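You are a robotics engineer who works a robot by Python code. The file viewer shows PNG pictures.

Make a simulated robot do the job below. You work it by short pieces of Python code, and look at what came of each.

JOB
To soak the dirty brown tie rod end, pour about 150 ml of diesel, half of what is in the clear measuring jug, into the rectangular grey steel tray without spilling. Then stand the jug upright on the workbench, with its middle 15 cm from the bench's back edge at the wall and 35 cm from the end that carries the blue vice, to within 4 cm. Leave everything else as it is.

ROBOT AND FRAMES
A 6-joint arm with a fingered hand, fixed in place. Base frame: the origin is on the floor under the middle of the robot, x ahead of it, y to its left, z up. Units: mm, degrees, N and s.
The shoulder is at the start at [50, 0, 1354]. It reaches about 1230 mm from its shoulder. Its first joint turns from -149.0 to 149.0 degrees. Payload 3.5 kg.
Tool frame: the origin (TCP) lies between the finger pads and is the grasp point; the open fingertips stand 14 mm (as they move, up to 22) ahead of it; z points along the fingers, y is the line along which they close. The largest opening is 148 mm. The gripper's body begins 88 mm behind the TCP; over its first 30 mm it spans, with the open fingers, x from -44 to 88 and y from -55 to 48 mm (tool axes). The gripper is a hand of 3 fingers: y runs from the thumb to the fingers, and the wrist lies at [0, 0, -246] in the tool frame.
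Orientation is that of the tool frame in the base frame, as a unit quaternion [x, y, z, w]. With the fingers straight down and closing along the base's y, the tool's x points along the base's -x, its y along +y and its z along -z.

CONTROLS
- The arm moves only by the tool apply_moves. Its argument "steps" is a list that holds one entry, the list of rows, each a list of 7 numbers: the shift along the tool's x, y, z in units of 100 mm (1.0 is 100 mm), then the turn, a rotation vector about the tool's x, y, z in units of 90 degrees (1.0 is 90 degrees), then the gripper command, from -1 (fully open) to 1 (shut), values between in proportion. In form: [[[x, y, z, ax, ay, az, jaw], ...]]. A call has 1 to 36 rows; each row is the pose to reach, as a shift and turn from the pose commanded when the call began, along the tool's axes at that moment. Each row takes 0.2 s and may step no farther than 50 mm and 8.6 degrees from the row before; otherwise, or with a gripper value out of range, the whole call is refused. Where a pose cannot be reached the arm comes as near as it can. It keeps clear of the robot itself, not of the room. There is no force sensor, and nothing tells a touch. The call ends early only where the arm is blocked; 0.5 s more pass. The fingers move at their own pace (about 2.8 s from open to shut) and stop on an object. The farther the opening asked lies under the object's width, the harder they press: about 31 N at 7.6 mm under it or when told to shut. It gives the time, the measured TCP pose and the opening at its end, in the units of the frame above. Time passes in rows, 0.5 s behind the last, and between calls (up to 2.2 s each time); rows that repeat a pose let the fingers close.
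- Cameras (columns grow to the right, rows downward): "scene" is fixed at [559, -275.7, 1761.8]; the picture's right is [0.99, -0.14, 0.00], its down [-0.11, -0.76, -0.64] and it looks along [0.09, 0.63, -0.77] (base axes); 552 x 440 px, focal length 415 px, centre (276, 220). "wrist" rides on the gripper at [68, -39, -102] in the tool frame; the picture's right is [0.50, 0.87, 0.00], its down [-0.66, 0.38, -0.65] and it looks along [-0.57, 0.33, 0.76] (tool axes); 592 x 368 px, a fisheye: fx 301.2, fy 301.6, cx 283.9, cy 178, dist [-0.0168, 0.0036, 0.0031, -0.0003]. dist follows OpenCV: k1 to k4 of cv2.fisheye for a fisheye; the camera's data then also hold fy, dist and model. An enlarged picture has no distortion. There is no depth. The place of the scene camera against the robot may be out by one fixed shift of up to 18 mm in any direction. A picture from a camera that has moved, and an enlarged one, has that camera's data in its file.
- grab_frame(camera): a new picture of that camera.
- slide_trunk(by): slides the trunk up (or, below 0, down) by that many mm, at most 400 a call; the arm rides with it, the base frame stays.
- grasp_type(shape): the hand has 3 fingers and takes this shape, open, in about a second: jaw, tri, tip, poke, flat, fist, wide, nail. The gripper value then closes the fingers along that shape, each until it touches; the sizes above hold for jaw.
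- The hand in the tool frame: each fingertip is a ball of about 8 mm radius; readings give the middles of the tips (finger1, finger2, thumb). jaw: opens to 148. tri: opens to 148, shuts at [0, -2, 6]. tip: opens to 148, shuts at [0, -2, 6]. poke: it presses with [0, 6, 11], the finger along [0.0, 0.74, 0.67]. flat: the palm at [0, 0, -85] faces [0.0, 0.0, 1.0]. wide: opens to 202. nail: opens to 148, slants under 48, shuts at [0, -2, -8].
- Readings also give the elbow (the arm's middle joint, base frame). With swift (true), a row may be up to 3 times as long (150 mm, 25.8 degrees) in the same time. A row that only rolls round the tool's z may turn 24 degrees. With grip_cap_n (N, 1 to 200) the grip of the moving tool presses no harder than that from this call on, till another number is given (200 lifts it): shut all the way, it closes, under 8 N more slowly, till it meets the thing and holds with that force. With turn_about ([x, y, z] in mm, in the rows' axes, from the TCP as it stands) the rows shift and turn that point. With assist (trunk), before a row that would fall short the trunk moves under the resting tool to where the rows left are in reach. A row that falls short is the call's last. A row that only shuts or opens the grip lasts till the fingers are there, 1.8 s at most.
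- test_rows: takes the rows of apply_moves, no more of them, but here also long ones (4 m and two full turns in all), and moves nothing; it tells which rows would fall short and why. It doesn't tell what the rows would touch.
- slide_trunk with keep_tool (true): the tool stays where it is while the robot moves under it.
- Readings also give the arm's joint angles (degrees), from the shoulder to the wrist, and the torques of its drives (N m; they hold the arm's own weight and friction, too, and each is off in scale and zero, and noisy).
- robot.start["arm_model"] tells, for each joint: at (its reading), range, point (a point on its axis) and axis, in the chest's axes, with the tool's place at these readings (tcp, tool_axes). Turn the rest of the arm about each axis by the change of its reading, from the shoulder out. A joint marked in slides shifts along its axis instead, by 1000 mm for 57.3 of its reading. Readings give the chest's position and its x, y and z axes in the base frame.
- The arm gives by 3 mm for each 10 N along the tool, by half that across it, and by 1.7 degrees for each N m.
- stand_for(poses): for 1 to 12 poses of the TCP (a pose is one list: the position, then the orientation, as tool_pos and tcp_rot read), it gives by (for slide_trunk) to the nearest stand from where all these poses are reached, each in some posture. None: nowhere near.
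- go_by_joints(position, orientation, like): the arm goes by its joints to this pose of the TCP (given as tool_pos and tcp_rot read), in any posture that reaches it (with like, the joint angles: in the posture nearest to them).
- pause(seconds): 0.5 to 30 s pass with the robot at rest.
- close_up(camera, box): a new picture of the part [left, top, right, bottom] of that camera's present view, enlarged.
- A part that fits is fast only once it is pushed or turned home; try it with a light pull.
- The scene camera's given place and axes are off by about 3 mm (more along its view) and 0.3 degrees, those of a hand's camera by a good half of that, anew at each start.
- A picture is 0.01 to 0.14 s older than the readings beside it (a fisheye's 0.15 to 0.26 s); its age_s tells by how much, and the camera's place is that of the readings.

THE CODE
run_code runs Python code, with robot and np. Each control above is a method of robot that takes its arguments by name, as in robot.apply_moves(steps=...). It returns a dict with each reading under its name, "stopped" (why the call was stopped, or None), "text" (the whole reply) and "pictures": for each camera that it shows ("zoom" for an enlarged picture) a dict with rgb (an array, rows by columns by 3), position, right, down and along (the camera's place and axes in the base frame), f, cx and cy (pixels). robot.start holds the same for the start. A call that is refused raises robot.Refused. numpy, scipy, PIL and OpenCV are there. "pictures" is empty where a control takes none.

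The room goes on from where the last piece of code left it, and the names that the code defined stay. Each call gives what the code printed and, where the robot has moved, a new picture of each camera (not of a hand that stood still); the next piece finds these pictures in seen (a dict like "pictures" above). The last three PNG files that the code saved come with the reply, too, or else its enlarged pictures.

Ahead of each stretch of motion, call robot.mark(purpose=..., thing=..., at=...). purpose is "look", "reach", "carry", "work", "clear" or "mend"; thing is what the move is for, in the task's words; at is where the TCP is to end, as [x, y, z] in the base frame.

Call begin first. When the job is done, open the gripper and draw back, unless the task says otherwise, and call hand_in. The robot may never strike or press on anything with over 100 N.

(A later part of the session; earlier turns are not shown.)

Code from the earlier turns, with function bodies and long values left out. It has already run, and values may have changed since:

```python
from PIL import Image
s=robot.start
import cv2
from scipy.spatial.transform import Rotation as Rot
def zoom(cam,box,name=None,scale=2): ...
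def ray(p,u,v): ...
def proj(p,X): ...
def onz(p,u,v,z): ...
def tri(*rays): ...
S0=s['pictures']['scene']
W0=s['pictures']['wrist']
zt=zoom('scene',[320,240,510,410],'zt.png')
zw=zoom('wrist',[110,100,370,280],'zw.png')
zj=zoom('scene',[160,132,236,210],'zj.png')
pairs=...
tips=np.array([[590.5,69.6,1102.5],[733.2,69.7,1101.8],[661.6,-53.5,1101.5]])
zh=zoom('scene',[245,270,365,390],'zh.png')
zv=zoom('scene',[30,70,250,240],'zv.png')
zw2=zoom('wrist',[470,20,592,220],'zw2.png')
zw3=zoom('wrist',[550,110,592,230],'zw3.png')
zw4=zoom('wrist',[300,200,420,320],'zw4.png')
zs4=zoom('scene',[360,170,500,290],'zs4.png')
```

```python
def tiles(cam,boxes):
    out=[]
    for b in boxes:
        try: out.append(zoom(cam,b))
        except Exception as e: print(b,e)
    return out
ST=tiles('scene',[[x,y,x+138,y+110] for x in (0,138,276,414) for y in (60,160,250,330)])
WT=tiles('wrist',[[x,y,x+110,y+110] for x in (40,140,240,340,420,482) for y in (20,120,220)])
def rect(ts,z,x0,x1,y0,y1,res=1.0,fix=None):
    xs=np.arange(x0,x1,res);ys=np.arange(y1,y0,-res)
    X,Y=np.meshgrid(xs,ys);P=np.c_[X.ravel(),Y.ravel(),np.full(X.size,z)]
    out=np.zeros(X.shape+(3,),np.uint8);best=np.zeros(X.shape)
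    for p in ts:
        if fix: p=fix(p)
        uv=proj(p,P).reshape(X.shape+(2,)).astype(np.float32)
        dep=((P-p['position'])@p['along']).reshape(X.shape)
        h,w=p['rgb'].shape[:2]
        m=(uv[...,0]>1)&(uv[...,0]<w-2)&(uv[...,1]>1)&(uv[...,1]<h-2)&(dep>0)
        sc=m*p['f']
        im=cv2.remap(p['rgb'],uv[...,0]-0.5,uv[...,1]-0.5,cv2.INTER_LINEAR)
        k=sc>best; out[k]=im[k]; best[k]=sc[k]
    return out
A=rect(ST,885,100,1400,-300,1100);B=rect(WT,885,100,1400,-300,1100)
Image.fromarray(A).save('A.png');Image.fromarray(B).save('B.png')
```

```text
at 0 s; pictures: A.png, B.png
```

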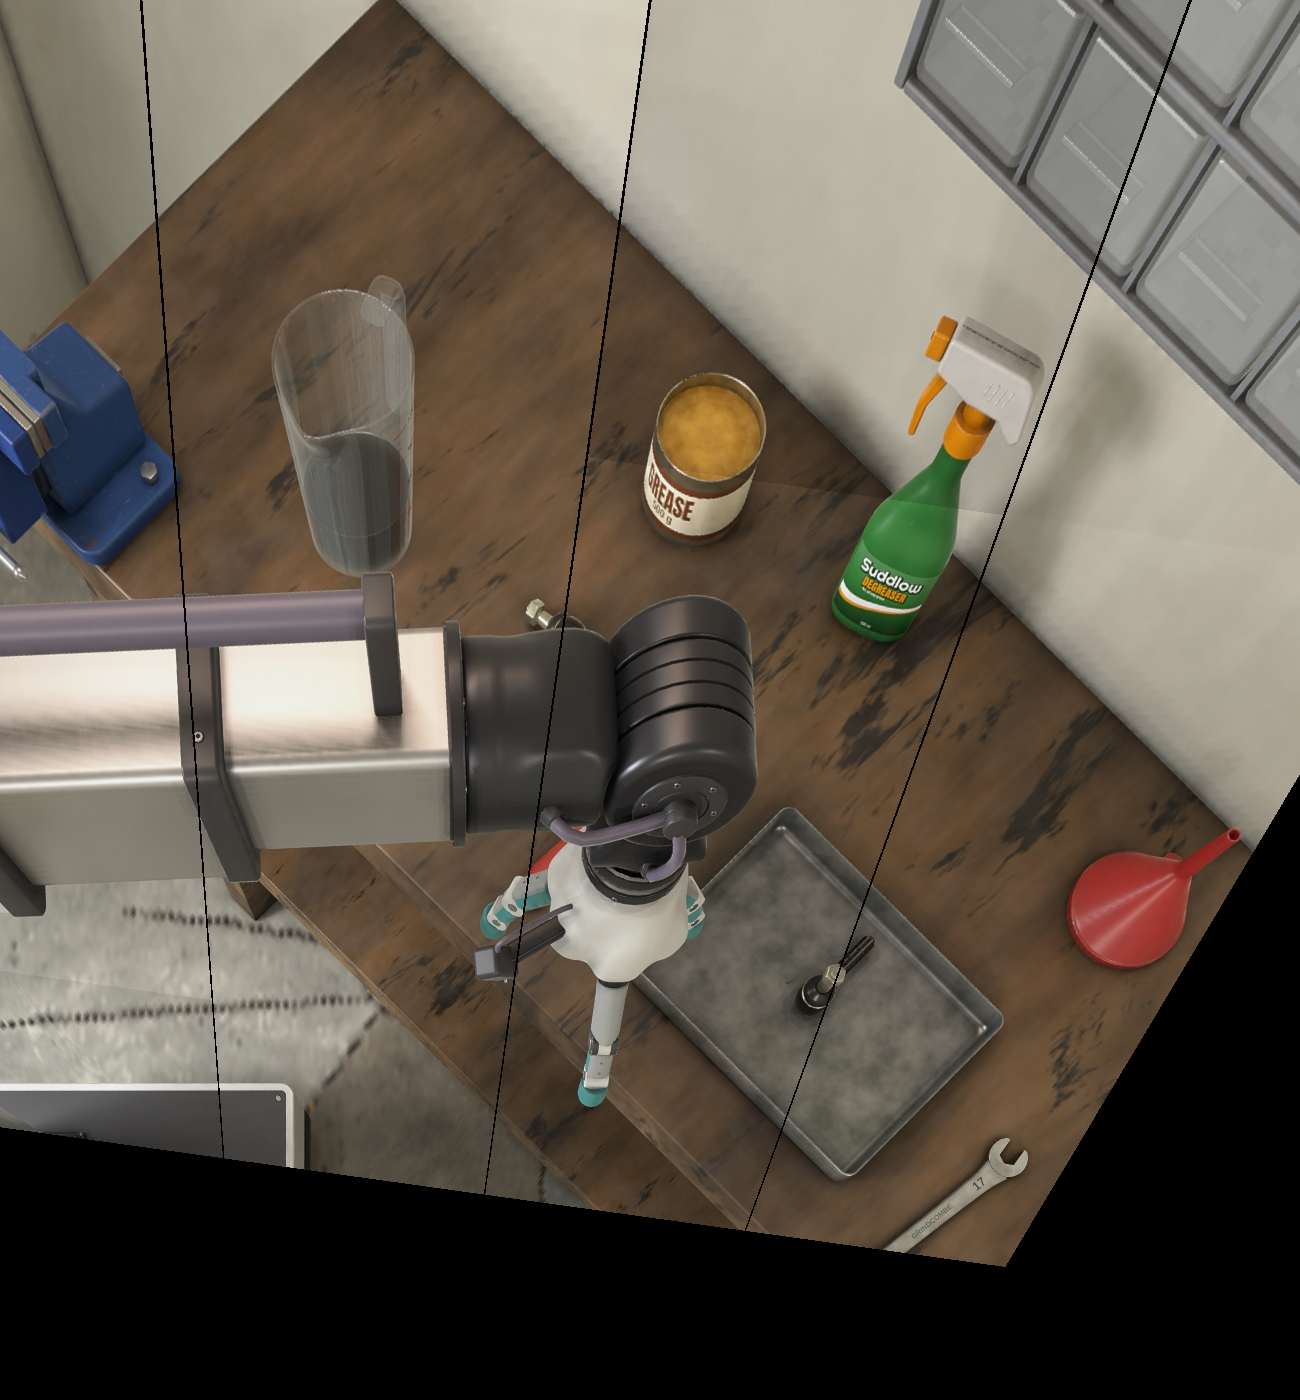

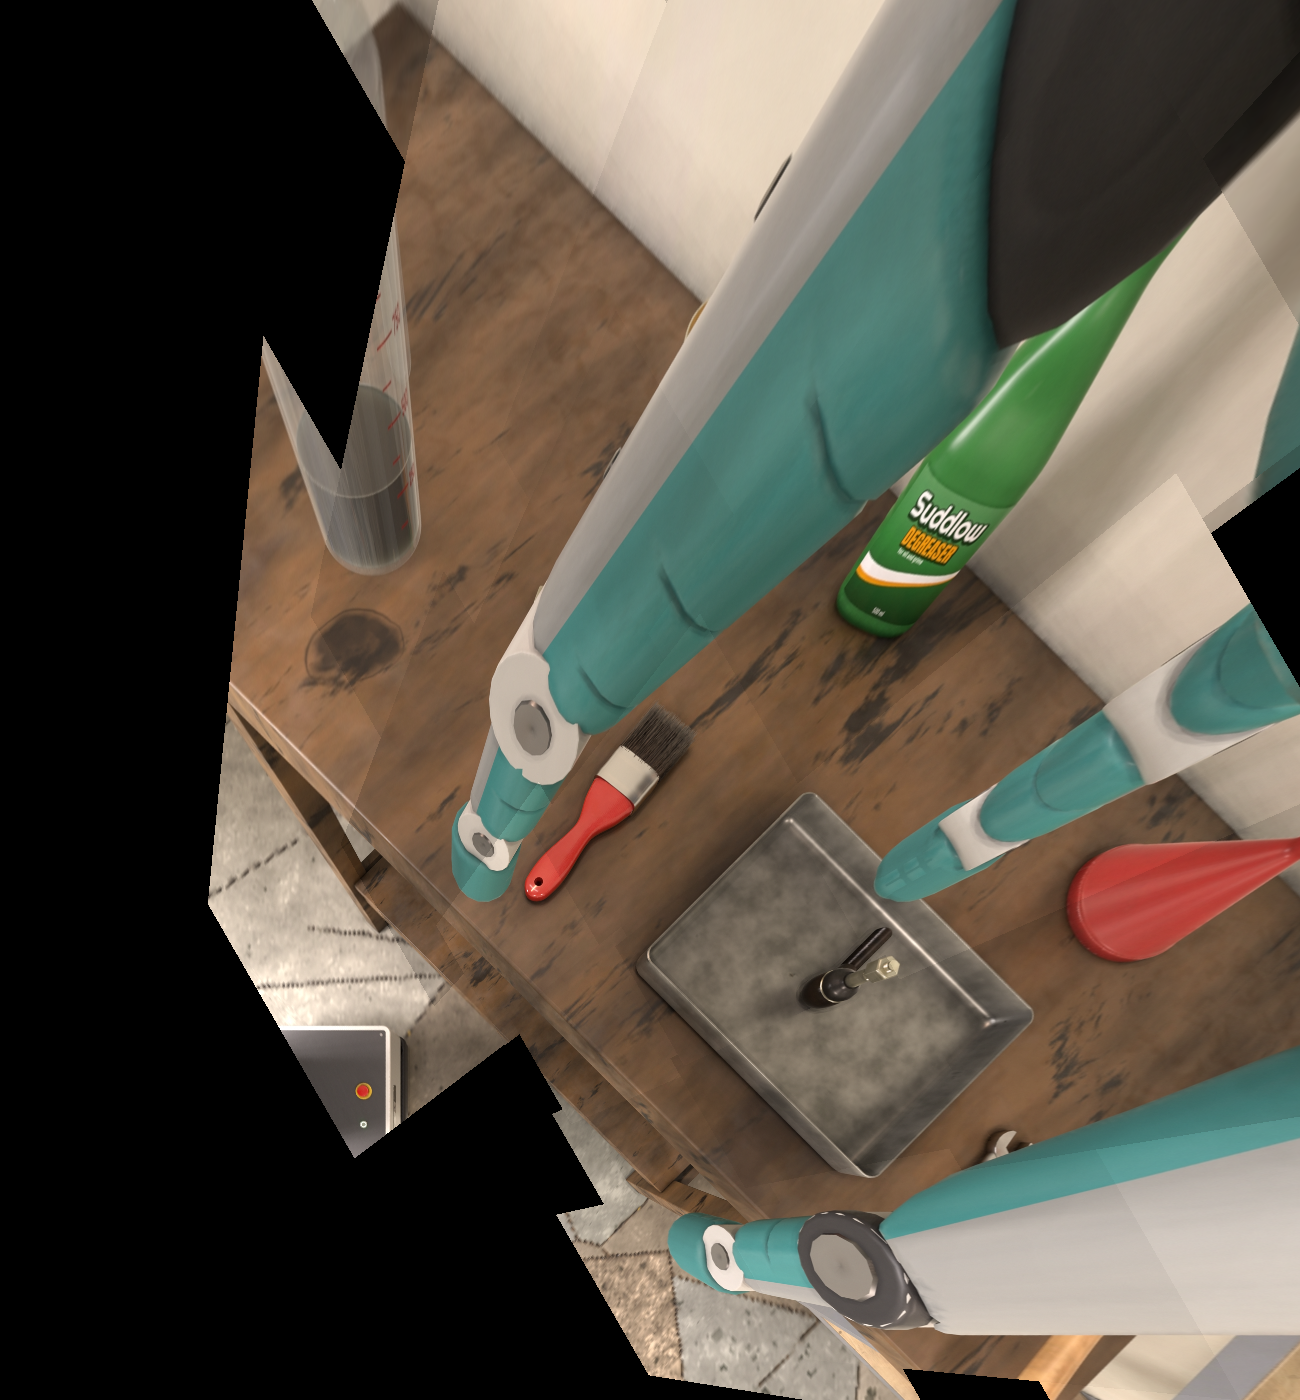

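```python
from scipy.optimize import least_squares
def hp(I):
    g=cv2.cvtColor(I,cv2.COLOR_RGB2GRAY).astype(np.float32); g=np.log(g+10)
    return cv2.GaussianBlur(g,(0,0),1.2)-cv2.GaussianBlur(g,(0,0),10)
def match(A,B,pts,h=22,sr=22):
    a=hp(A);b=hp(B);out=[]
    for (u,v) in pts:
        t=a[v-h:v+h+1,u-h:u+h+1]; w=b[v-h-sr:v+h+sr+1,u-h-sr:u+h+sr+1]
        if t.shape!=(2*h+1,2*h+1) or w.shape!=(2*(h+sr)+1,)*2: continue
        r=cv2.matchTemplate(w,t,cv2.TM_CCOEFF_NORMED);_,mx,_,(x,y)=cv2.minMaxLoc(r)
        if 0<x<2*sr and 0<y<2*sr:
            dx=(r[y,x-1]-r[y,x+1])/(2*(r[y,x-1]-2*r[y,x]+r[y,x+1]));dy=(r[y-1,x]-r[y+1,x])/(2*(r[y-1,x]-2*r[y,x]+r[y+1,x]))
            out.append((u,v,x+dx-sr,y+dy-sr,mx))
    return np.array(out)
pts=[(440,580),(495,575),(460,275),(435,300),(590,340),(270,485),(450,480),(795,620),(830,690),(865,735),(900,690),(960,690),(990,700),(930,750),(1060,1050),(1065,1090),(640,1030),(620,1045),(990,850),(1020,850),(790,975),(760,930),(870,1080),(910,1040),(1170,810),(520,410),(490,130),(700,1090)]
M=match(A,B,pts); print(M.round(2))
```

```text
[[ 4.400e+02  5.800e+02  9.200e+00 -1.560e+00  9.600e-01]
 [ 4.950e+02  5.750e+02  7.570e+00 -1.360e+00  9.400e-01]
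 [ 4.600e+02  2.750e+02  9.980e+00  3.040e+00  9.100e-01]
 [ 4.350e+02  3.000e+02  1.001e+01  3.120e+00  9.200e-01]
 [ 2.700e+02  4.850e+02  9.820e+00  2.780e+00  6.700e-01]
 [ 4.500e+02  4.800e+02  8.080e+00  8.900e-01  9.200e-01]
 [ 7.950e+02  6.200e+02  3.010e+00 -2.160e+00  9.800e-01]
 [ 8.300e+02  6.900e+02  3.220e+00 -3.750e+00  9.900e-01]
 [ 8.650e+02  7.350e+02  2.370e+00 -3.760e+00  9.700e-01]
 [ 9.000e+02  6.900e+02  2.340e+00 -3.570e+00  9.600e-01]
 [ 9.600e+02  6.900e+02 -4.940e+00  4.100e+00  3.800e-01]
 [ 9.900e+02  7.000e+02  7.400e-01 -4.280e+00  9.800e-01]
 [ 1.060e+03  1.050e+03 -8.400e-01 -8.130e+00  9.800e-01]
 [ 1.065e+03  1.090e+03 -6.800e-01 -8.800e+00  9.000e-01]
 [ 6.400e+02  1.030e+03  5.120e+00 -8.490e+00  6.200e-01]
 [ 6.200e+02  1.045e+03  1.003e+01  1.639e+01  3.700e-01]
 [ 7.900e+02  9.750e+02  6.940e+00 -4.570e+00  6.500e-01]
 [ 7.600e+02  9.300e+02  4.010e+00 -6.790e+00  9.700e-01]
 [ 8.700e+02  1.080e+03  2.920e+00 -8.350e+00  9.900e-01]
 [ 9.100e+02  1.040e+03  2.700e+00 -7.950e+00  9.800e-01]
 [ 1.170e+03  8.100e+02 -1.650e+00 -4.760e+00  7.700e-01]
 [ 5.200e+02  4.100e+02  6.900e+00  1.770e+00  8.500e-01]
 [ 4.900e+02  1.300e+02  7.960e+00  7.050e+00  9.500e-01]
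 [ 7.000e+02  1.090e+03  4.000e+00 -9.870e+00  9.800e-01]]
at 0 s; pictures: none, as the robot has not moved
```

```python
good=M[(M[:,4]>0.84)]
good=np.array([m for m in good if (m[0],m[1]) not in [(760,930),(870,1080),(910,1040)]])
trayf=np.array([m for m in M if (m[0],m[1]) in [(760,930),(870,1080),(910,1040)]])
def toXY(u,v,z=885): return np.array([100+u,1100-v,z])
cs=S0['position'];cw=W0['position']
def dirs(ms):
    return [((toXY(m[0],m[1])-cs),(toXY(m[0]+m[2],m[1]+m[3])-cw)) for m in ms]
D=dirs(good);DT=dirs(trayf)
rim=[(ray(zt,a[0]/2,a[1]/2)[1],ray(zw,b[0]/2,b[1]/2)[1]) for k,(a,b) in pairs.items() if k in('BL','BR','FR')]
def hit(o,d,z): return (o+d*(z-o[2])/d[2])[:2]
def res(x):
    Rs=Rot.from_rotvec(np.radians(x[3:6])).as_matrix();Rw=Rot.from_rotvec(np.radians(x[9:12])).as_matrix()
    os_=cs+x[:3];ow=cw+x[6:9];r=[]
    for a,b in D: r+=list((hit(os_,Rs@a,x[12])-hit(ow,Rw@b,x[12]))/0.7)
    for a,b in DT: r+=list((hit(os_,Rs@a,x[13])-hit(ow,Rw@b,x[13]))/0.7)
    for a,b in rim: r+=list((hit(os_,Rs@a,x[14])-hit(ow,Rw@b,x[14]))/2)
    r+=list(x[:3]/10)+list(x[3:6]/0.2)+list(x[6:9]/1.2)+list(x[9:12]/0.12)
    return np.array(r)
x0=np.r_[np.zeros(12),885,887,915]
f=least_squares(res,x0,loss='soft_l1');print(f.x.round(2)); print(np.round(np.sqrt(np.diag(np.linalg.inv(f.jac.T@f.jac))),2)); print(f.fun.round(1))
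print(proj(W0,tips)*3)
```

```text
[ 4.6000e+00  7.2300e+00  8.1000e-01  1.0000e-02 -7.0000e-02 -9.0000e-02
 -6.0000e-02 -8.0000e-02 -1.0000e-02  2.0000e-02  7.0000e-02  3.0000e-02
  8.7602e+02  8.7800e+02  9.0500e+02]
[2.9  5.17 9.51 0.15 0.17 0.12 1.2  1.2  1.2  0.07 0.09 0.11 6.14 6.12
 5.82]
[-0.7 -0.3  0.3 -0.1 -1.5 -1.2 -1.  -0.5  0.9  0.8  0.4  0.2 -0.7 -0.5
 -0.2  0.4 -0.7 -0.2  0.1 -1.   0.5  0.3  0.1  0.1  1.2  0.5  1.1  1.1
 -0.3 -0.7  0.2  0.4  0.   0.3 -0.1  0.2 -0.3 -0.3 -0.2 -0.   0.6 -0.3
  0.5  0.7  0.1  0.  -0.4 -0.4 -0.1 -0.1 -0.   0.2  0.5  0.2]
[[1366.43171608  218.79474682]
 [ 854.43104587  766.34140193]
 [ 348.38642569  215.46410431]]
at 0 s; pictures: none, as the robot has not moved
```

```python
cal=f.x.copy()
def fixS(p,c=None):
    c=cal if c is None else c
    R=Rot.from_rotvec(np.radians(c[3:6])).as_matrix();q=dict(p)
    q['position']=np.array(p['position'])+c[:3]
    for k in('right','down','along'): q[k]=R@np.array(p[k])
    return q
ZB=cal[12]
zjc=fixS(zj)
rimS=[(258,297),(270,250),(310,190),(370,146),(430,124),(540,104),(620,112),(680,134),(740,178),(770,230),(776,265),(760,315),(700,375),(272,345)]
liqS=[(372,600),(385,545),(420,495),(520,447),(600,439),(680,452),(740,490),(778,545),(775,600),(740,660),(660,708),(560,724),(470,712),(410,677),(380,635)]
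baseS=[(415,765),(450,806),(500,829),(560,838),(700,808),(760,770),(790,720)]
liqW=[(587,580),(610,515),(680,440),(800,353),(950,273),(1100,218),(1184,196),(620,622),(680,633),(800,615),(950,571),(1100,502),(1184,452)]
baseW=[(380,455),(410,382),(480,308),(600,220),(750,142),(880,101),(950,92)]
def rr(p,pts,c,z,r): return [np.linalg.norm(onz(p,u/2,v/2,z)[:2]-c)-r for u,v in pts]
def resj(x):
    c=x[:2]
    return np.r_[rr(zjc,rimS,c,x[2],x[3]),rr(zjc,liqS,c,x[4],x[5]),rr(zjc,baseS,c,ZB+2,x[6]),rr(zw3,liqW,c,x[4],x[5]),rr(zw3,baseW,c,ZB+2,x[6])]
fj=least_squares(resj,[470,580,1030,57,920,48,48]);print(fj.x.round(1),fj.fun.round(1))
c=fj.x[:2]
for u,v in [(550,438),(480,455),(410,471),(385,470),(370,467),(340,440),(300,395),(620,420)]:
    P=onz(zjc,u/2,v/2,fj.x[2])[:2]-c;print((u,v),np.hypot(*P).round(1),np.degrees(np.arctan2(P[1],P[0])).round(1))
for nm,(u,v) in dict(h1=(578,152),h2=(660,176),h3=(632,66),h4=(720,82)).items():
    for dz in (10,15,20):
        P=onz(zjc,u/2,v/2,fj.x[2]-dz)[:2]-c;print(nm,dz,np.hypot(*P).round(1),np.degrees(np.arctan2(P[1],P[0])).round(1))
for rows in ([[0,0,1,0,0,0,-1]],[[0,0,2,0,0,0,-1]],[[0,0,-0.8,0,0,0,-1]],[[1.9,5.5,0.3,0,0,0,-1]],[[0,0,1,0,-0.85,0,-1]],[[0,0,1,0,0.85,0,-1]]):
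    print(rows,robot.test_rows(steps=[rows])['text'])
```

```text
[ 467.3  589.8 1021.8   60.   918.9   51.2   52. ] [ 0.3 -0.3  0.3  0.6 -0.4  0.3 -0.  -0.7 -0.6  0.   0.9  0.8 -0.9 -0.3
  0.3  0.5  2.   0.7 -0.6 -0.8 -1.7 -0.3 -0.1  1.   0.4 -0.8 -0.3 -0.2
 -0.  -0.4  0.6  0.3 -0.4 -0.9  0.4 -0.6  0.6  0.5  0.2 -0.  -0.1 -0.8
 -0.6  0.6  0.5 -1.  -0.1  0.1 -0.   0.4  0.8  0.5  0.4  0.4 -0.4 -1. ]
(550, 438) 59.1 -83.7
(480, 455) 62.8 -98.5
(410, 471) 69.8 -111.0
(385, 470) 71.0 -115.6
(370, 467) 71.3 -118.5
(340, 440) 66.7 -127.8
(300, 395) 61.9 -144.0
(620, 420) 59.4 -67.7
h1 10 54.6 75.0
h1 15 60.4 77.0
h1 20 66.2 78.6
h2 10 53.1 50.6
h2 15 57.6 54.7
h2 20 62.4 58.2
h3 10 88.5 71.4
h3 15 94.3 72.9
h3 20 100.2 74.2
h4 10 89.7 56.3
h4 15 94.7 58.6
h4 20 99.9 60.6
[[0, 0, 1, 0, 0, 0, -1]] would fall short: row 1 (row 1: the arm can't take that pose from this posture; short by 100.0 mm and 0.0 degrees; the last pose is in reach with the trunk moved by -100.0 mm; with assist the robot looks for a place from which the rows are in reach)
fingertips at the last pose, as now bent (base frame): [[591.0, 69.0, 1002.0], [733.0, 69.0, 1002.0], [662.0, -54.0, 1002.0]]
[[0, 0, 2, 0, 0, 0, -1]] would fall short: row 1 (row 1: the arm can't take that pose from this posture; short by 200.0 mm and 0.0 degrees; the last pose is in reach with the trunk moved by -200.0 mm; with assist the robot looks for a place from which the rows are in reach)
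fingertips at the last pose, as now bent (base frame): [[591.0, 69.0, 902.0], [733.0, 69.0, 902.0], [662.0, -54.0, 902.0]]
[[0, 0, -0.8, 0, 0, 0, -1]] would fall short: row 1 (row 1: the arm can't take that pose from this posture; short by 80.0 mm and 0.0 degrees; no clear posture reaches the last pose from here; with assist the robot looks for a place from which the rows are in reach)
fingertips at the last pose, as now bent (base frame): [[591.0, 70.0, 1182.0], [733.0, 69.0, 1182.0], [662.0, -54.0, 1182.0]]
[[1.9, 5.5, 0.3, 0, 0, 0, -1]] would fall short: row 1 (row 1: the arm can't take that pose from this posture; short by 534.0 mm and 0.0 degrees; no clear posture reaches the last pose from here; with assist the robot looks for a place from which the rows are in reach)
fingertips at the last pose, as now bent (base frame): [[401.0, 620.0, 1072.0], [543.0, 620.0, 1072.0], [472.0, 497.0, 1072.0]]
[[0, 0, 1, 0, -0.85, 0, -1]] would fall short: row 1 (row 1: the arm can't take that pose from this posture; short by 100.0 mm and 75.0 degrees; no clear posture reaches the last pose from here; with assist the robot looks for a place from which the rows are in reach)
fingertips at the last pose, as now bent (base frame): [[651.0, 69.0, 937.0], [684.0, 69.0, 1076.0], [667.0, -54.0, 1007.0]]
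[[0, 0, 1, 0, 0.85, 0, -1]] would fall short: row 1 (row 1: the arm can't take that pose from this posture; short by 100.0 mm and 75.0 degrees; no clear posture reaches the last pose from here; with assist the robot looks for a place from which the rows are in reach)
fingertips at the last pose, as now bent (base frame): [[639.0, 69.0, 1076.0], [672.0, 69.0, 937.0], [656.0, -54.0, 1007.0]]
at 0 s; pictures: scene, wrist
```

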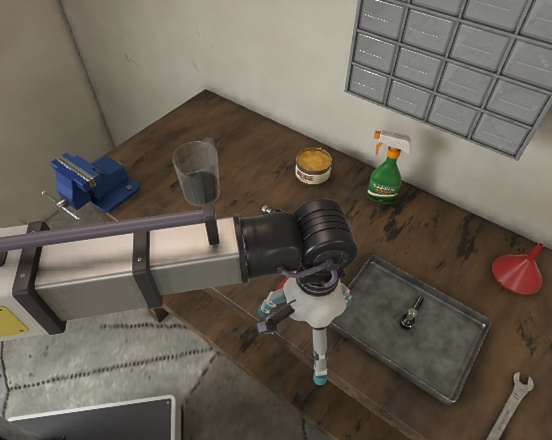

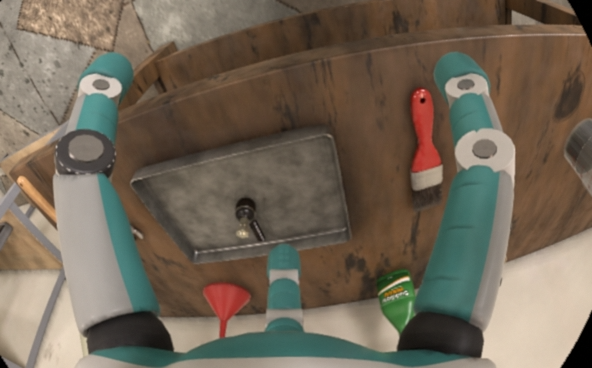

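```python
for rows in ([[0,0,0.02,0,0,0,-1]],[[0,0,0.05,0,0,0,-1]],[[0,0,0.1,0,0,0,-1]],[[0,0,0.2,0,0,0,-1]],[[0,0,0.35,0,0,0,-1]],[[0,0,-0.1,0,0,0,-1]],[[0,0,-0.3,0,0,0,-1]],[[0,0,0.05*i,0,0,0,-1] for i in range(1,21)],[[1.9,5.5,0,0,0,0,-1]],[[1.9,5.5,0,0,0,1,-1]]):
    r=robot.test_rows(steps=[rows]);print(rows[-1],r['text'].split('\n')[0])
print(r.keys())
print([m for m in dir(robot) if not m.startswith('_')])
import inspect
for m in ('apply_moves','slide_trunk','test_rows','go_by_joints','stand_for'):
    try: print(m,inspect.signature(getattr(robot,m)),getattr(robot,m).__doc__)
    except Exception as e: print(m,e)
```

```text
[0, 0, 0.02, 0, 0, 0, -1] every row is in reach
[0, 0, 0.05, 0, 0, 0, -1] would fall short: row 1 (row 1: the arm can't take that pose from this posture; short by 5.0 mm and 0.0 degrees; no clear posture reaches the last pose from here; with assist the robot looks for a place from which the rows are in reach)
[0, 0, 0.1, 0, 0, 0, -1] would fall short: row 1 (row 1: the arm can't take that pose from this posture; short by 10.0 mm and 0.0 degrees; no clear posture reaches the last pose from here; with assist the robot looks for a place from which the rows are in reach)
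[0, 0, 0.2, 0, 0, 0, -1] would fall short: row 1 (row 1: the arm can't take that pose from this posture; short by 20.0 mm and 0.0 degrees; no clear posture reaches the last pose from here; with assist the robot looks for a place from which the rows are in reach)
[0, 0, 0.35, 0, 0, 0, -1] would fall short: row 1 (row 1: the arm can't take that pose from this posture; short by 35.0 mm and 0.0 degrees; no clear posture reaches the last pose from here; with assist the robot looks for a place from which the rows are in reach)
[0, 0, -0.1, 0, 0, 0, -1] would fall short: row 1 (row 1: the arm can't take that pose from this posture; short by 10.0 mm and 0.0 degrees; no clear posture reaches the last pose from here; with assist the robot looks for a place from which the rows are in reach)
[0, 0, -0.3, 0, 0, 0, -1] would fall short: row 1 (row 1: the arm can't take that pose from this posture; short by 30.0 mm and 0.0 degrees; no clear posture reaches the last pose from here; with assist the robot looks for a place from which the rows are in reach)
[0, 0, 1.0, 0, 0, 0, -1] would fall short: row 1, 2, 3, 4, 5, 6, 7, 8, 9, 10, 11, 12, 13, 14, 15, 16, 17, 18, 19, 20 (row 1: the arm can't take that pose from this posture; short by 5.0 mm and 0.0 degrees; the last pose is in reach with the trunk moved by -100.0 mm; with assist the robot looks for a place from which the rows are in reach)
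[1.9, 5.5, 0, 0, 0, 0, -1] every row is in reach
[1.9, 5.5, 0, 0, 0, 1, -1] every row is in reach
dict_keys(['stopped', 'text', 'every row is in reach', 'fingertips at the last pose, as now bent (base frame)', 'pictures'])
['Refused', 'start']
apply_moves (**given) None
slide_trunk (**given) None
test_rows (**given) None
go_by_joints (**given) None
stand_for (**given) None
at 0 s; pictures: scene, wrist
```

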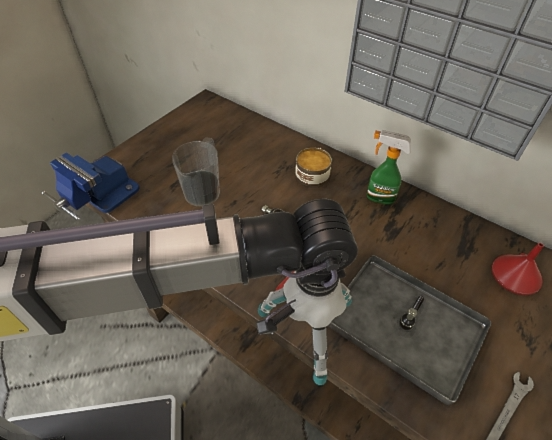

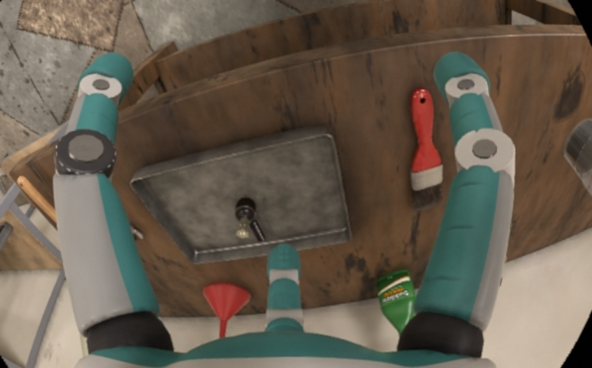

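```python
P0=np.array(s['tool_pos']);R0=Rot.from_quat(s['tcp_rot']).as_matrix()
zhc=fixS(zh)
for nm,a,b in [('f1 dist',(257,296),(1397,252)),('f1 mid',(303,246),(1453,446)),('th dist',(627,738),(303,253)),('th mid',(625,626),(258,443))]:
    X,e=tri(ray(zhc,a[0]/2,a[1]/2),ray(W0,b[0]/3,b[1]/3));t=R0.T@(X-P0)
    ang=np.radians(30 if nm[0]=='f' else -90);u=np.array([np.cos(ang),np.sin(ang),0]);v=np.array([-np.sin(ang),np.cos(ang),0])
    print(nm,'r',round(t@u,1),'side',round(t@v,1),'z',round(t[2],1),np.round(e,1))
# inner outline of finger1 in its own plane
u=np.array([np.cos(np.radians(30)),np.sin(np.radians(30)),0]);n=np.array([-u[1],u[0],0])
for px in [(1362,157),(1325,172),(1305,215),(1315,265),(1345,325),(1362,410),(1368,520),(1340,600),(1300,750),(1250,920),(1470,250),(1500,370),(1545,450),(1530,700),(1470,960)]:
    o,d=ray(W0,px[0]/3,px[1]/3);o=R0.T@(o-P0);d=R0.T@d;X=o-d*(o@n)/(d@n);print(px,round(X@u,1),round(X[2],1))
zf=zoom('wrist',[400,40,530,260],'zf.png')
zsp=zoom('scene',[170,150,200,180],'zsp.png')
zhd=zoom('scene',[195,132,225,162],'zhd.png')
```

```text
f1 dist r 79.0 side -3.1 z -10.1 [0.2 0.2]
f1 mid r 66.7 side -3.8 z -44.2 [0.1 0.1]
th dist r 78.1 side 5.8 z -15.3 [0.3 0.3]
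th mid r 66.0 side 5.9 z -46.0 [0.1 0.1]
(1362, 157) 91.2 22.7
(1325, 172) 84.1 22.7
(1305, 215) 75.4 12.8
(1315, 265) 70.5 -0.5
(1345, 325) 67.8 -15.2
(1362, 410) 62.6 -30.2
(1368, 520) 56.3 -44.8
(1340, 600) 50.0 -52.3
(1300, 750) 41.5 -65.2
(1250, 920) 33.8 -77.9
(1470, 250) 89.5 -11.3
(1500, 370) 79.2 -33.4
(1545, 450) 76.7 -46.3
(1530, 700) 61.1 -69.7
(1470, 960) 48.6 -87.3
at 0 s; pictures: zf.png, zsp.png, zhd.png
```

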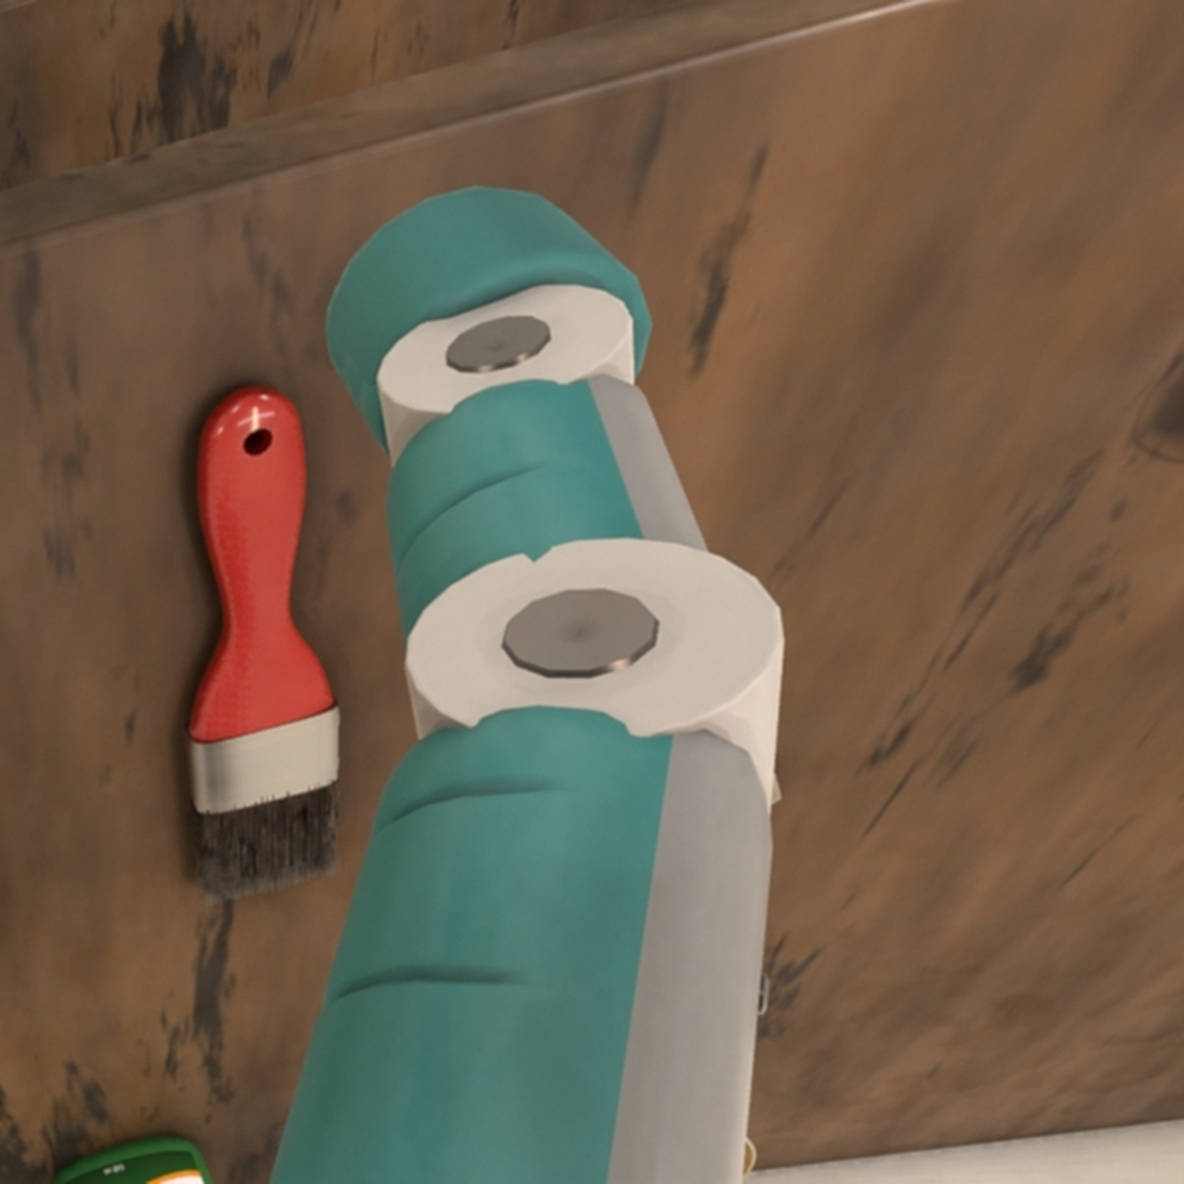

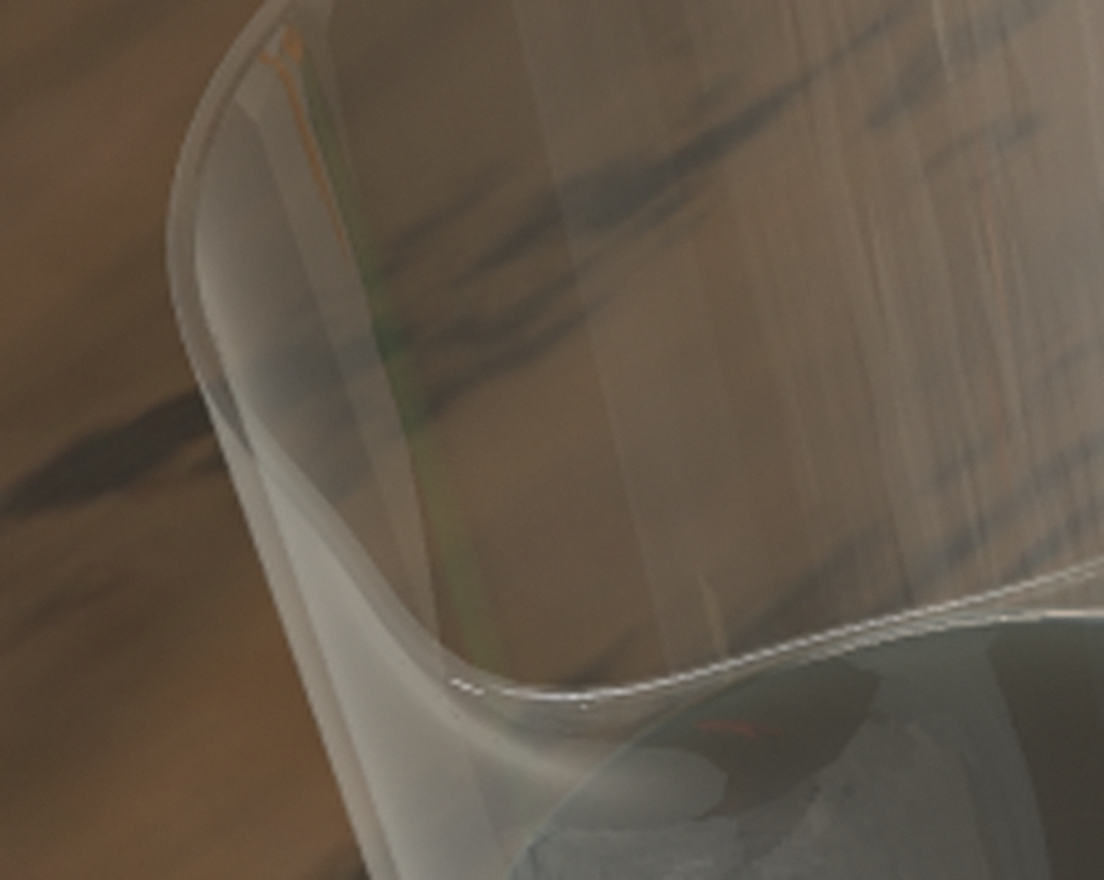

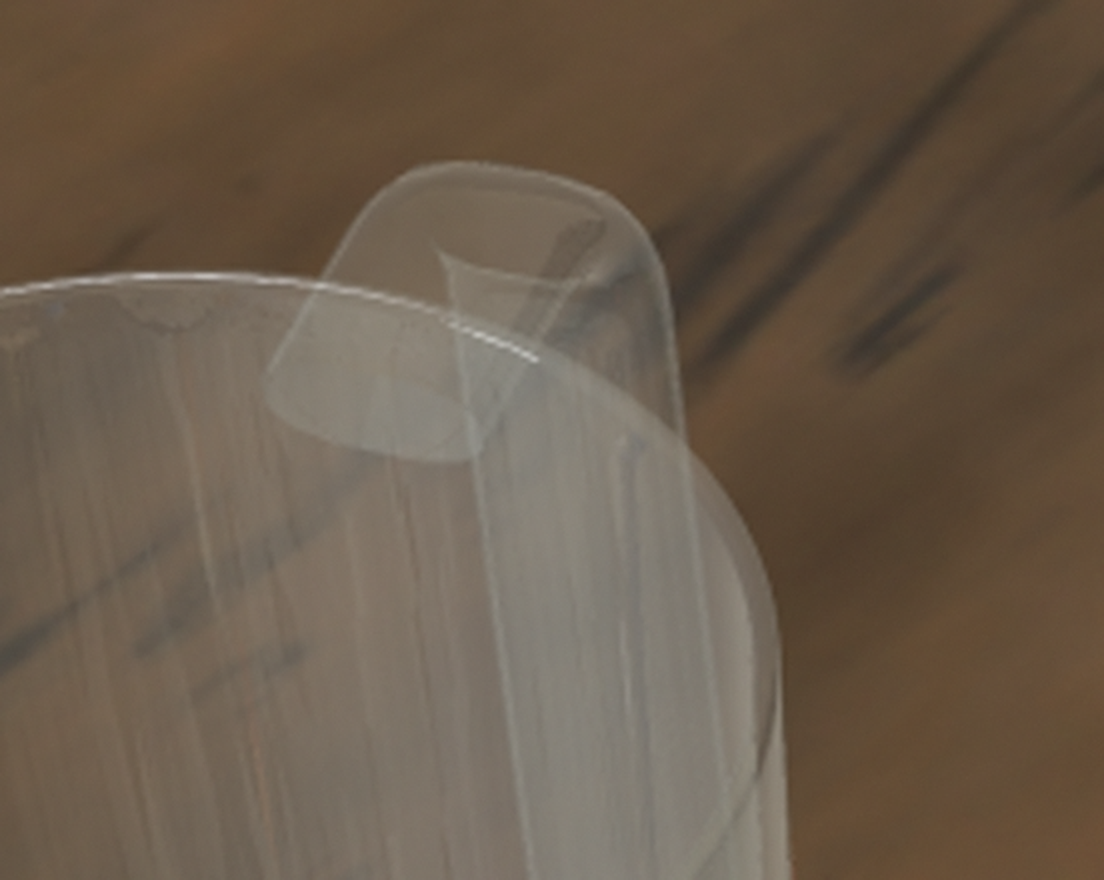

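```python
def inplane(p,u_,v_,ang,side,P=P0,R=R0):
    a=np.radians(ang);u=np.array([np.cos(a),np.sin(a),0]);n=np.array([-u[1],u[0],0])
    o,d=ray(p,u_,v_);o=R.T@(o-P);d=R.T@d;X=o+d*(side-o@n)/(d@n);return np.array([X@u,X[2]])
for w in (8,9,10,11):
    J=[inplane(zf,498/2,343/2,30,-w),inplane(zf,580/2,632/2,30,-w),inplane(W0,303/3,253/3,-90,w),inplane(W0,258/3,443/3,-90,w)]
    print(w,np.round(J,1).tolist())
    b=np.array([45,-76.]);a=np.radians(9.8);Rm=np.array([[np.cos(a),-np.sin(a)],[np.sin(a),np.cos(a)]])
    print('   closed',np.round([Rm@(j-b)+b for j in J+[np.array([82,6.])]],1).tolist())
# pour model
def vol(th,c,r0=48.7,r1=58.2,H=143):
    # volume under plane h*cos - x*sin = c (x toward spout)
    h=(np.arange(600)+.5)/600*H;r=r0+(r1-r0)*h/H
    x=np.clip((h*np.cos(th)-c)/np.sin(th)/r,-1,1)
    return (r*r*(np.arccos(x)-x*np.sqrt(1-x*x))).sum()*H/600/1000
for t in range(60,84,2):
    th=np.radians(t);print(t,[round(vol(th,h*np.cos(th)-x*np.sin(th))) for h,x in((143,69),(143,58.2),(122,57))])
zvc=fixS(zv);corner=onz(zvc,882/2,107/2,ZB);e1=onz(fixS(zs4),1100/2,422/2,ZB);e2=onz(zvc,380/2,433/2,ZB)
print(corner,e1,e2)
ub=(e1-corner)/np.linalg.norm(e1-corner);vb=(e2-corner)/np.linalg.norm(e2-corner);print(ub,vb,ub@vb,corner+350*ub+150*vb)
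```

```text
8 [[76.0, -17.3], [65.0, -48.2], [76.9, -18.2], [65.2, -47.8]]
   closed [[65.6, -12.9], [60.0, -45.2], [66.6, -13.6], [60.1, -44.8], [67.5, 11.1]]
9 [[75.4, -18.8], [64.6, -49.1], [76.3, -19.7], [64.8, -48.8]]
   closed [[65.2, -14.5], [59.7, -46.2], [66.2, -15.2], [59.8, -45.8], [67.5, 11.1]]
10 [[74.7, -20.3], [64.1, -50.1], [75.6, -21.1], [64.3, -49.7]]
   closed [[64.8, -16.0], [59.4, -47.2], [65.8, -16.7], [59.6, -46.8], [67.5, 11.1]]
11 [[74.1, -21.7], [63.7, -51.0], [75.0, -22.6], [63.9, -50.7]]
   closed [[64.4, -17.6], [59.1, -48.2], [65.4, -18.3], [59.3, -47.8], [67.5, 11.1]]
60 [275, 399, 274]
62 [234, 354, 242]
64 [195, 311, 212]
66 [159, 270, 183]
68 [125, 231, 156]
70 [95, 194, 130]
72 [68, 160, 107]
74 [45, 127, 85]
76 [26, 98, 64]
78 [12, 71, 46]
80 [3, 47, 30]
82 [0, 26, 17]
[ 494.72105264 1133.34279471  876.02029046] [1283.43007217  347.25571523  876.02029046] [166.07078728 809.02509291 876.02029046]
[ 0.70828309 -0.70592851  0.        ] [-7.11782898e-01 -7.02399535e-01 -2.46220239e-16] -0.008299930637675541 [635.85269929 780.90788498 876.02029046]
at 0 s; pictures: none, as the robot has not moved
```

```python
cmdP=P0.copy();cmdR=R0.copy();last=None
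def down_R(bearing,phi):
    # tool pointing down, with tool angle phi pointing along base bearing
    a=np.radians(bearing+phi) # bearing of tool x
    x=np.array([np.cos(a),np.sin(a),0]);z=np.array([0,0,-1.]);return np.c_[x,np.cross(z,x),z]
def torows(poses,jaw):
    rows=[]
    for i,(P,R) in enumerate(poses):
        j=jaw[i] if hasattr(jaw,'__len__') else jaw
        rows.append([float(v) for v in np.r_[cmdR.T@(P-cmdP)/100,Rot.from_matrix(cmdR.T@R).as_rotvec()/(np.pi/2),j]])
    return rows
def steps(poses):
    Ps=[cmdP]+[p for p,_ in poses];Rs=[cmdR]+[r for _,r in poses]
    return max(np.linalg.norm(b-a) for a,b in zip(Ps,Ps[1:])),max(np.degrees(Rot.from_matrix(a.T@b).magnitude()) for a,b in zip(Rs,Rs[1:]))
def report(r):
    global last;last=r
    P=np.array(r['tool_pos']);R=Rot.from_quat(r['tcp_rot']).as_matrix()
    print('t',r['time'],'stopped',r['stopped'],'pos',P,'err',(P-cmdP).round(1),np.degrees(Rot.from_matrix(R@cmdR.T).as_rotvec()).round(2),'open',r['opening'],'\n tips',r['fingertips'],'\n q',r['joint angles'],'tq',r['joint torques'],'chest',r['chest position'])
def move(poses,jaw,**kw):
    global cmdP,cmdR
    r=robot.apply_moves(steps=[torows(poses,jaw)],**kw);cmdP,cmdR=poses[-1][0].copy(),poses[-1][1].copy();report(r);return r
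def trunk(by):
    global cmdP
    r=robot.slide_trunk(by=float(by));cmdP=cmdP+[0,0,by];report(r);return r
def sm(t): return t*t*(3-2*t)
PHI=183;SP=-115.
Rg=down_R(SP,PHI);print(Rg@[np.cos(np.radians(PHI)),np.sin(np.radians(PHI)),0],np.cos(np.radians(SP)),np.sin(np.radians(SP)))
rv=Rot.from_matrix(R0.T@Rg).as_rotvec();print(np.degrees(rv))
Pg=np.array([467.3,589.8,P0[2]]);N=21
poses=[(P0+(Pg-P0)*sm(i/N),R0@Rot.from_rotvec(rv*sm(i/N)).as_matrix()) for i in range(1,N+1)]
print(steps(poses));t=robot.test_rows(steps=[torows(poses,-1)]);print(t['text'])
if t['text'].startswith('every'):
    robot.mark(purpose='reach',thing='clear measuring jug',at=[467.3,589.8,1010])
    r=move(poses,-1);print(r['text'])
```

```text
[-0.42261826 -0.90630779  0.        ] -0.42261826174069933 -0.90630778703665
[  0.   0. 112.]
(np.float64(42.40169502226161), np.float64(7.993953136810284))
every row is in reach
fingertips at the last pose, as now bent (base frame): [[532.0, 640.0, 1102.0], [479.0, 509.0, 1102.0], [391.0, 621.0, 1102.0]]
t 4.8 stopped None pos [ 466.8  589.4 1107.2] err [-0.5 -0.4 -0.7] [ 0.03 -0.25  0.08] open 148.0 
 tips [[71.1, 41.2, 5.4], [-71.6, 41.3, 6.1], [0.0, -81.9, 6.4]] 
 q [-54.8, 0.0, 8.3, 7.8, -0.2, -89.8, 76.6] tq [0.35, -0.06, -0.17, -0.3, 0.1, 0.08, -0.03] chest [-0.5, 0.1, 1353.3]
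time: 4.8
tool_pos: [466.8, 589.4, 1107.2]
tcp_rot: [0.829, 0.56, 0.002, 0.001]
opening: 148.0
shape: jaw
fingertips: [[71.1, 41.2, 5.4], [-71.6, 41.3, 6.1], [0.0, -81.9, 6.4]]
joint angles: [-54.8, 0.0, 8.3, 7.8, -0.2, -89.8, 76.6]
joint torques: [0.35, -0.06, -0.17, -0.3, 0.1, 0.08, -0.03]
elbow: [407.4, 509.1, 1353.9]
joints allow a turn about the tool's z of: [90.0, -250.0]
trunk travel left (down, up): [-869.0, 101.0]
chest position: [-0.5, 0.1, 1353.3]
chest axes: [[1.0, 0.0, 0.0], [0.0, 1.0, -0.0001], [0.0, 0.0001, 1.0]]
at 5 s; pictures: scene, wrist
```

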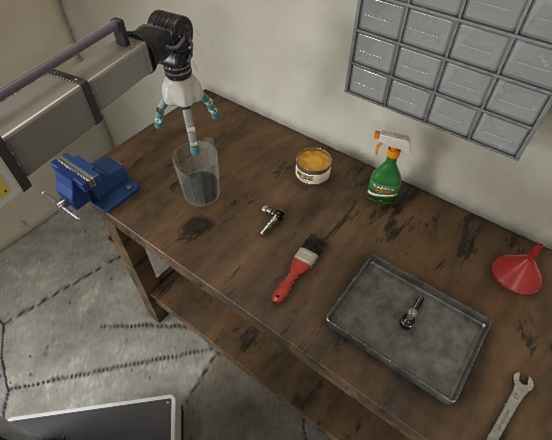

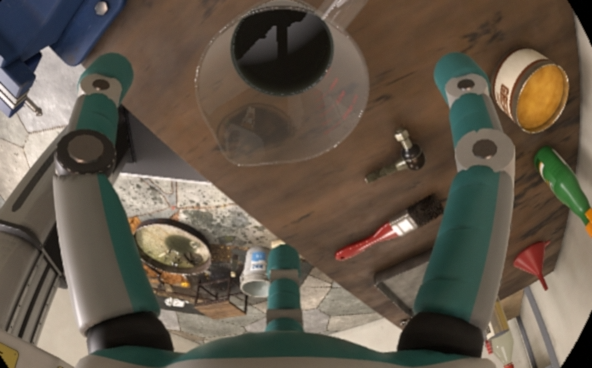

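```python
W1=seen['wrist'];S1=seen['scene']
w1j=zoom('wrist',[185,0,385,180],'w1j.png')
print({k:(v if k!='rgb' else v.shape) for k,v in w1j.items()})
WT1=tiles('wrist',[[x,y,x+110,y+110] for x in (40,140,240,340,420,482) for y in (0,100,200)])
ST1=tiles('scene',[[x,y,min(552,x+140),y+112] for x in (0,138,276,412) for y in (60,160,250,328)])
A1=rect(ST1,ZB,100,1400,-300,1200,fix=fixS);B1=rect(WT1,ZB,100,1400,-300,1200)
Image.fromarray(A1).save('A.png');Image.fromarray(B1).save('B.png')
```

```text
{'position': array([ 456.3,  667.5, 1211.3]), 'right': array([0.9899, 0.1416, 0.0041]), 'down': array([ 0.1046, -0.7499,  0.6533]), 'along': array([ 0.0955, -0.6462, -0.7571]), 'f': 744.0, 'cx': 292.3, 'cy': 556.7, 'age_s': 0.218, 'rgb': (592, 592, 3)}
at 5 s; pictures: w1j.png, A.png, B.png
```

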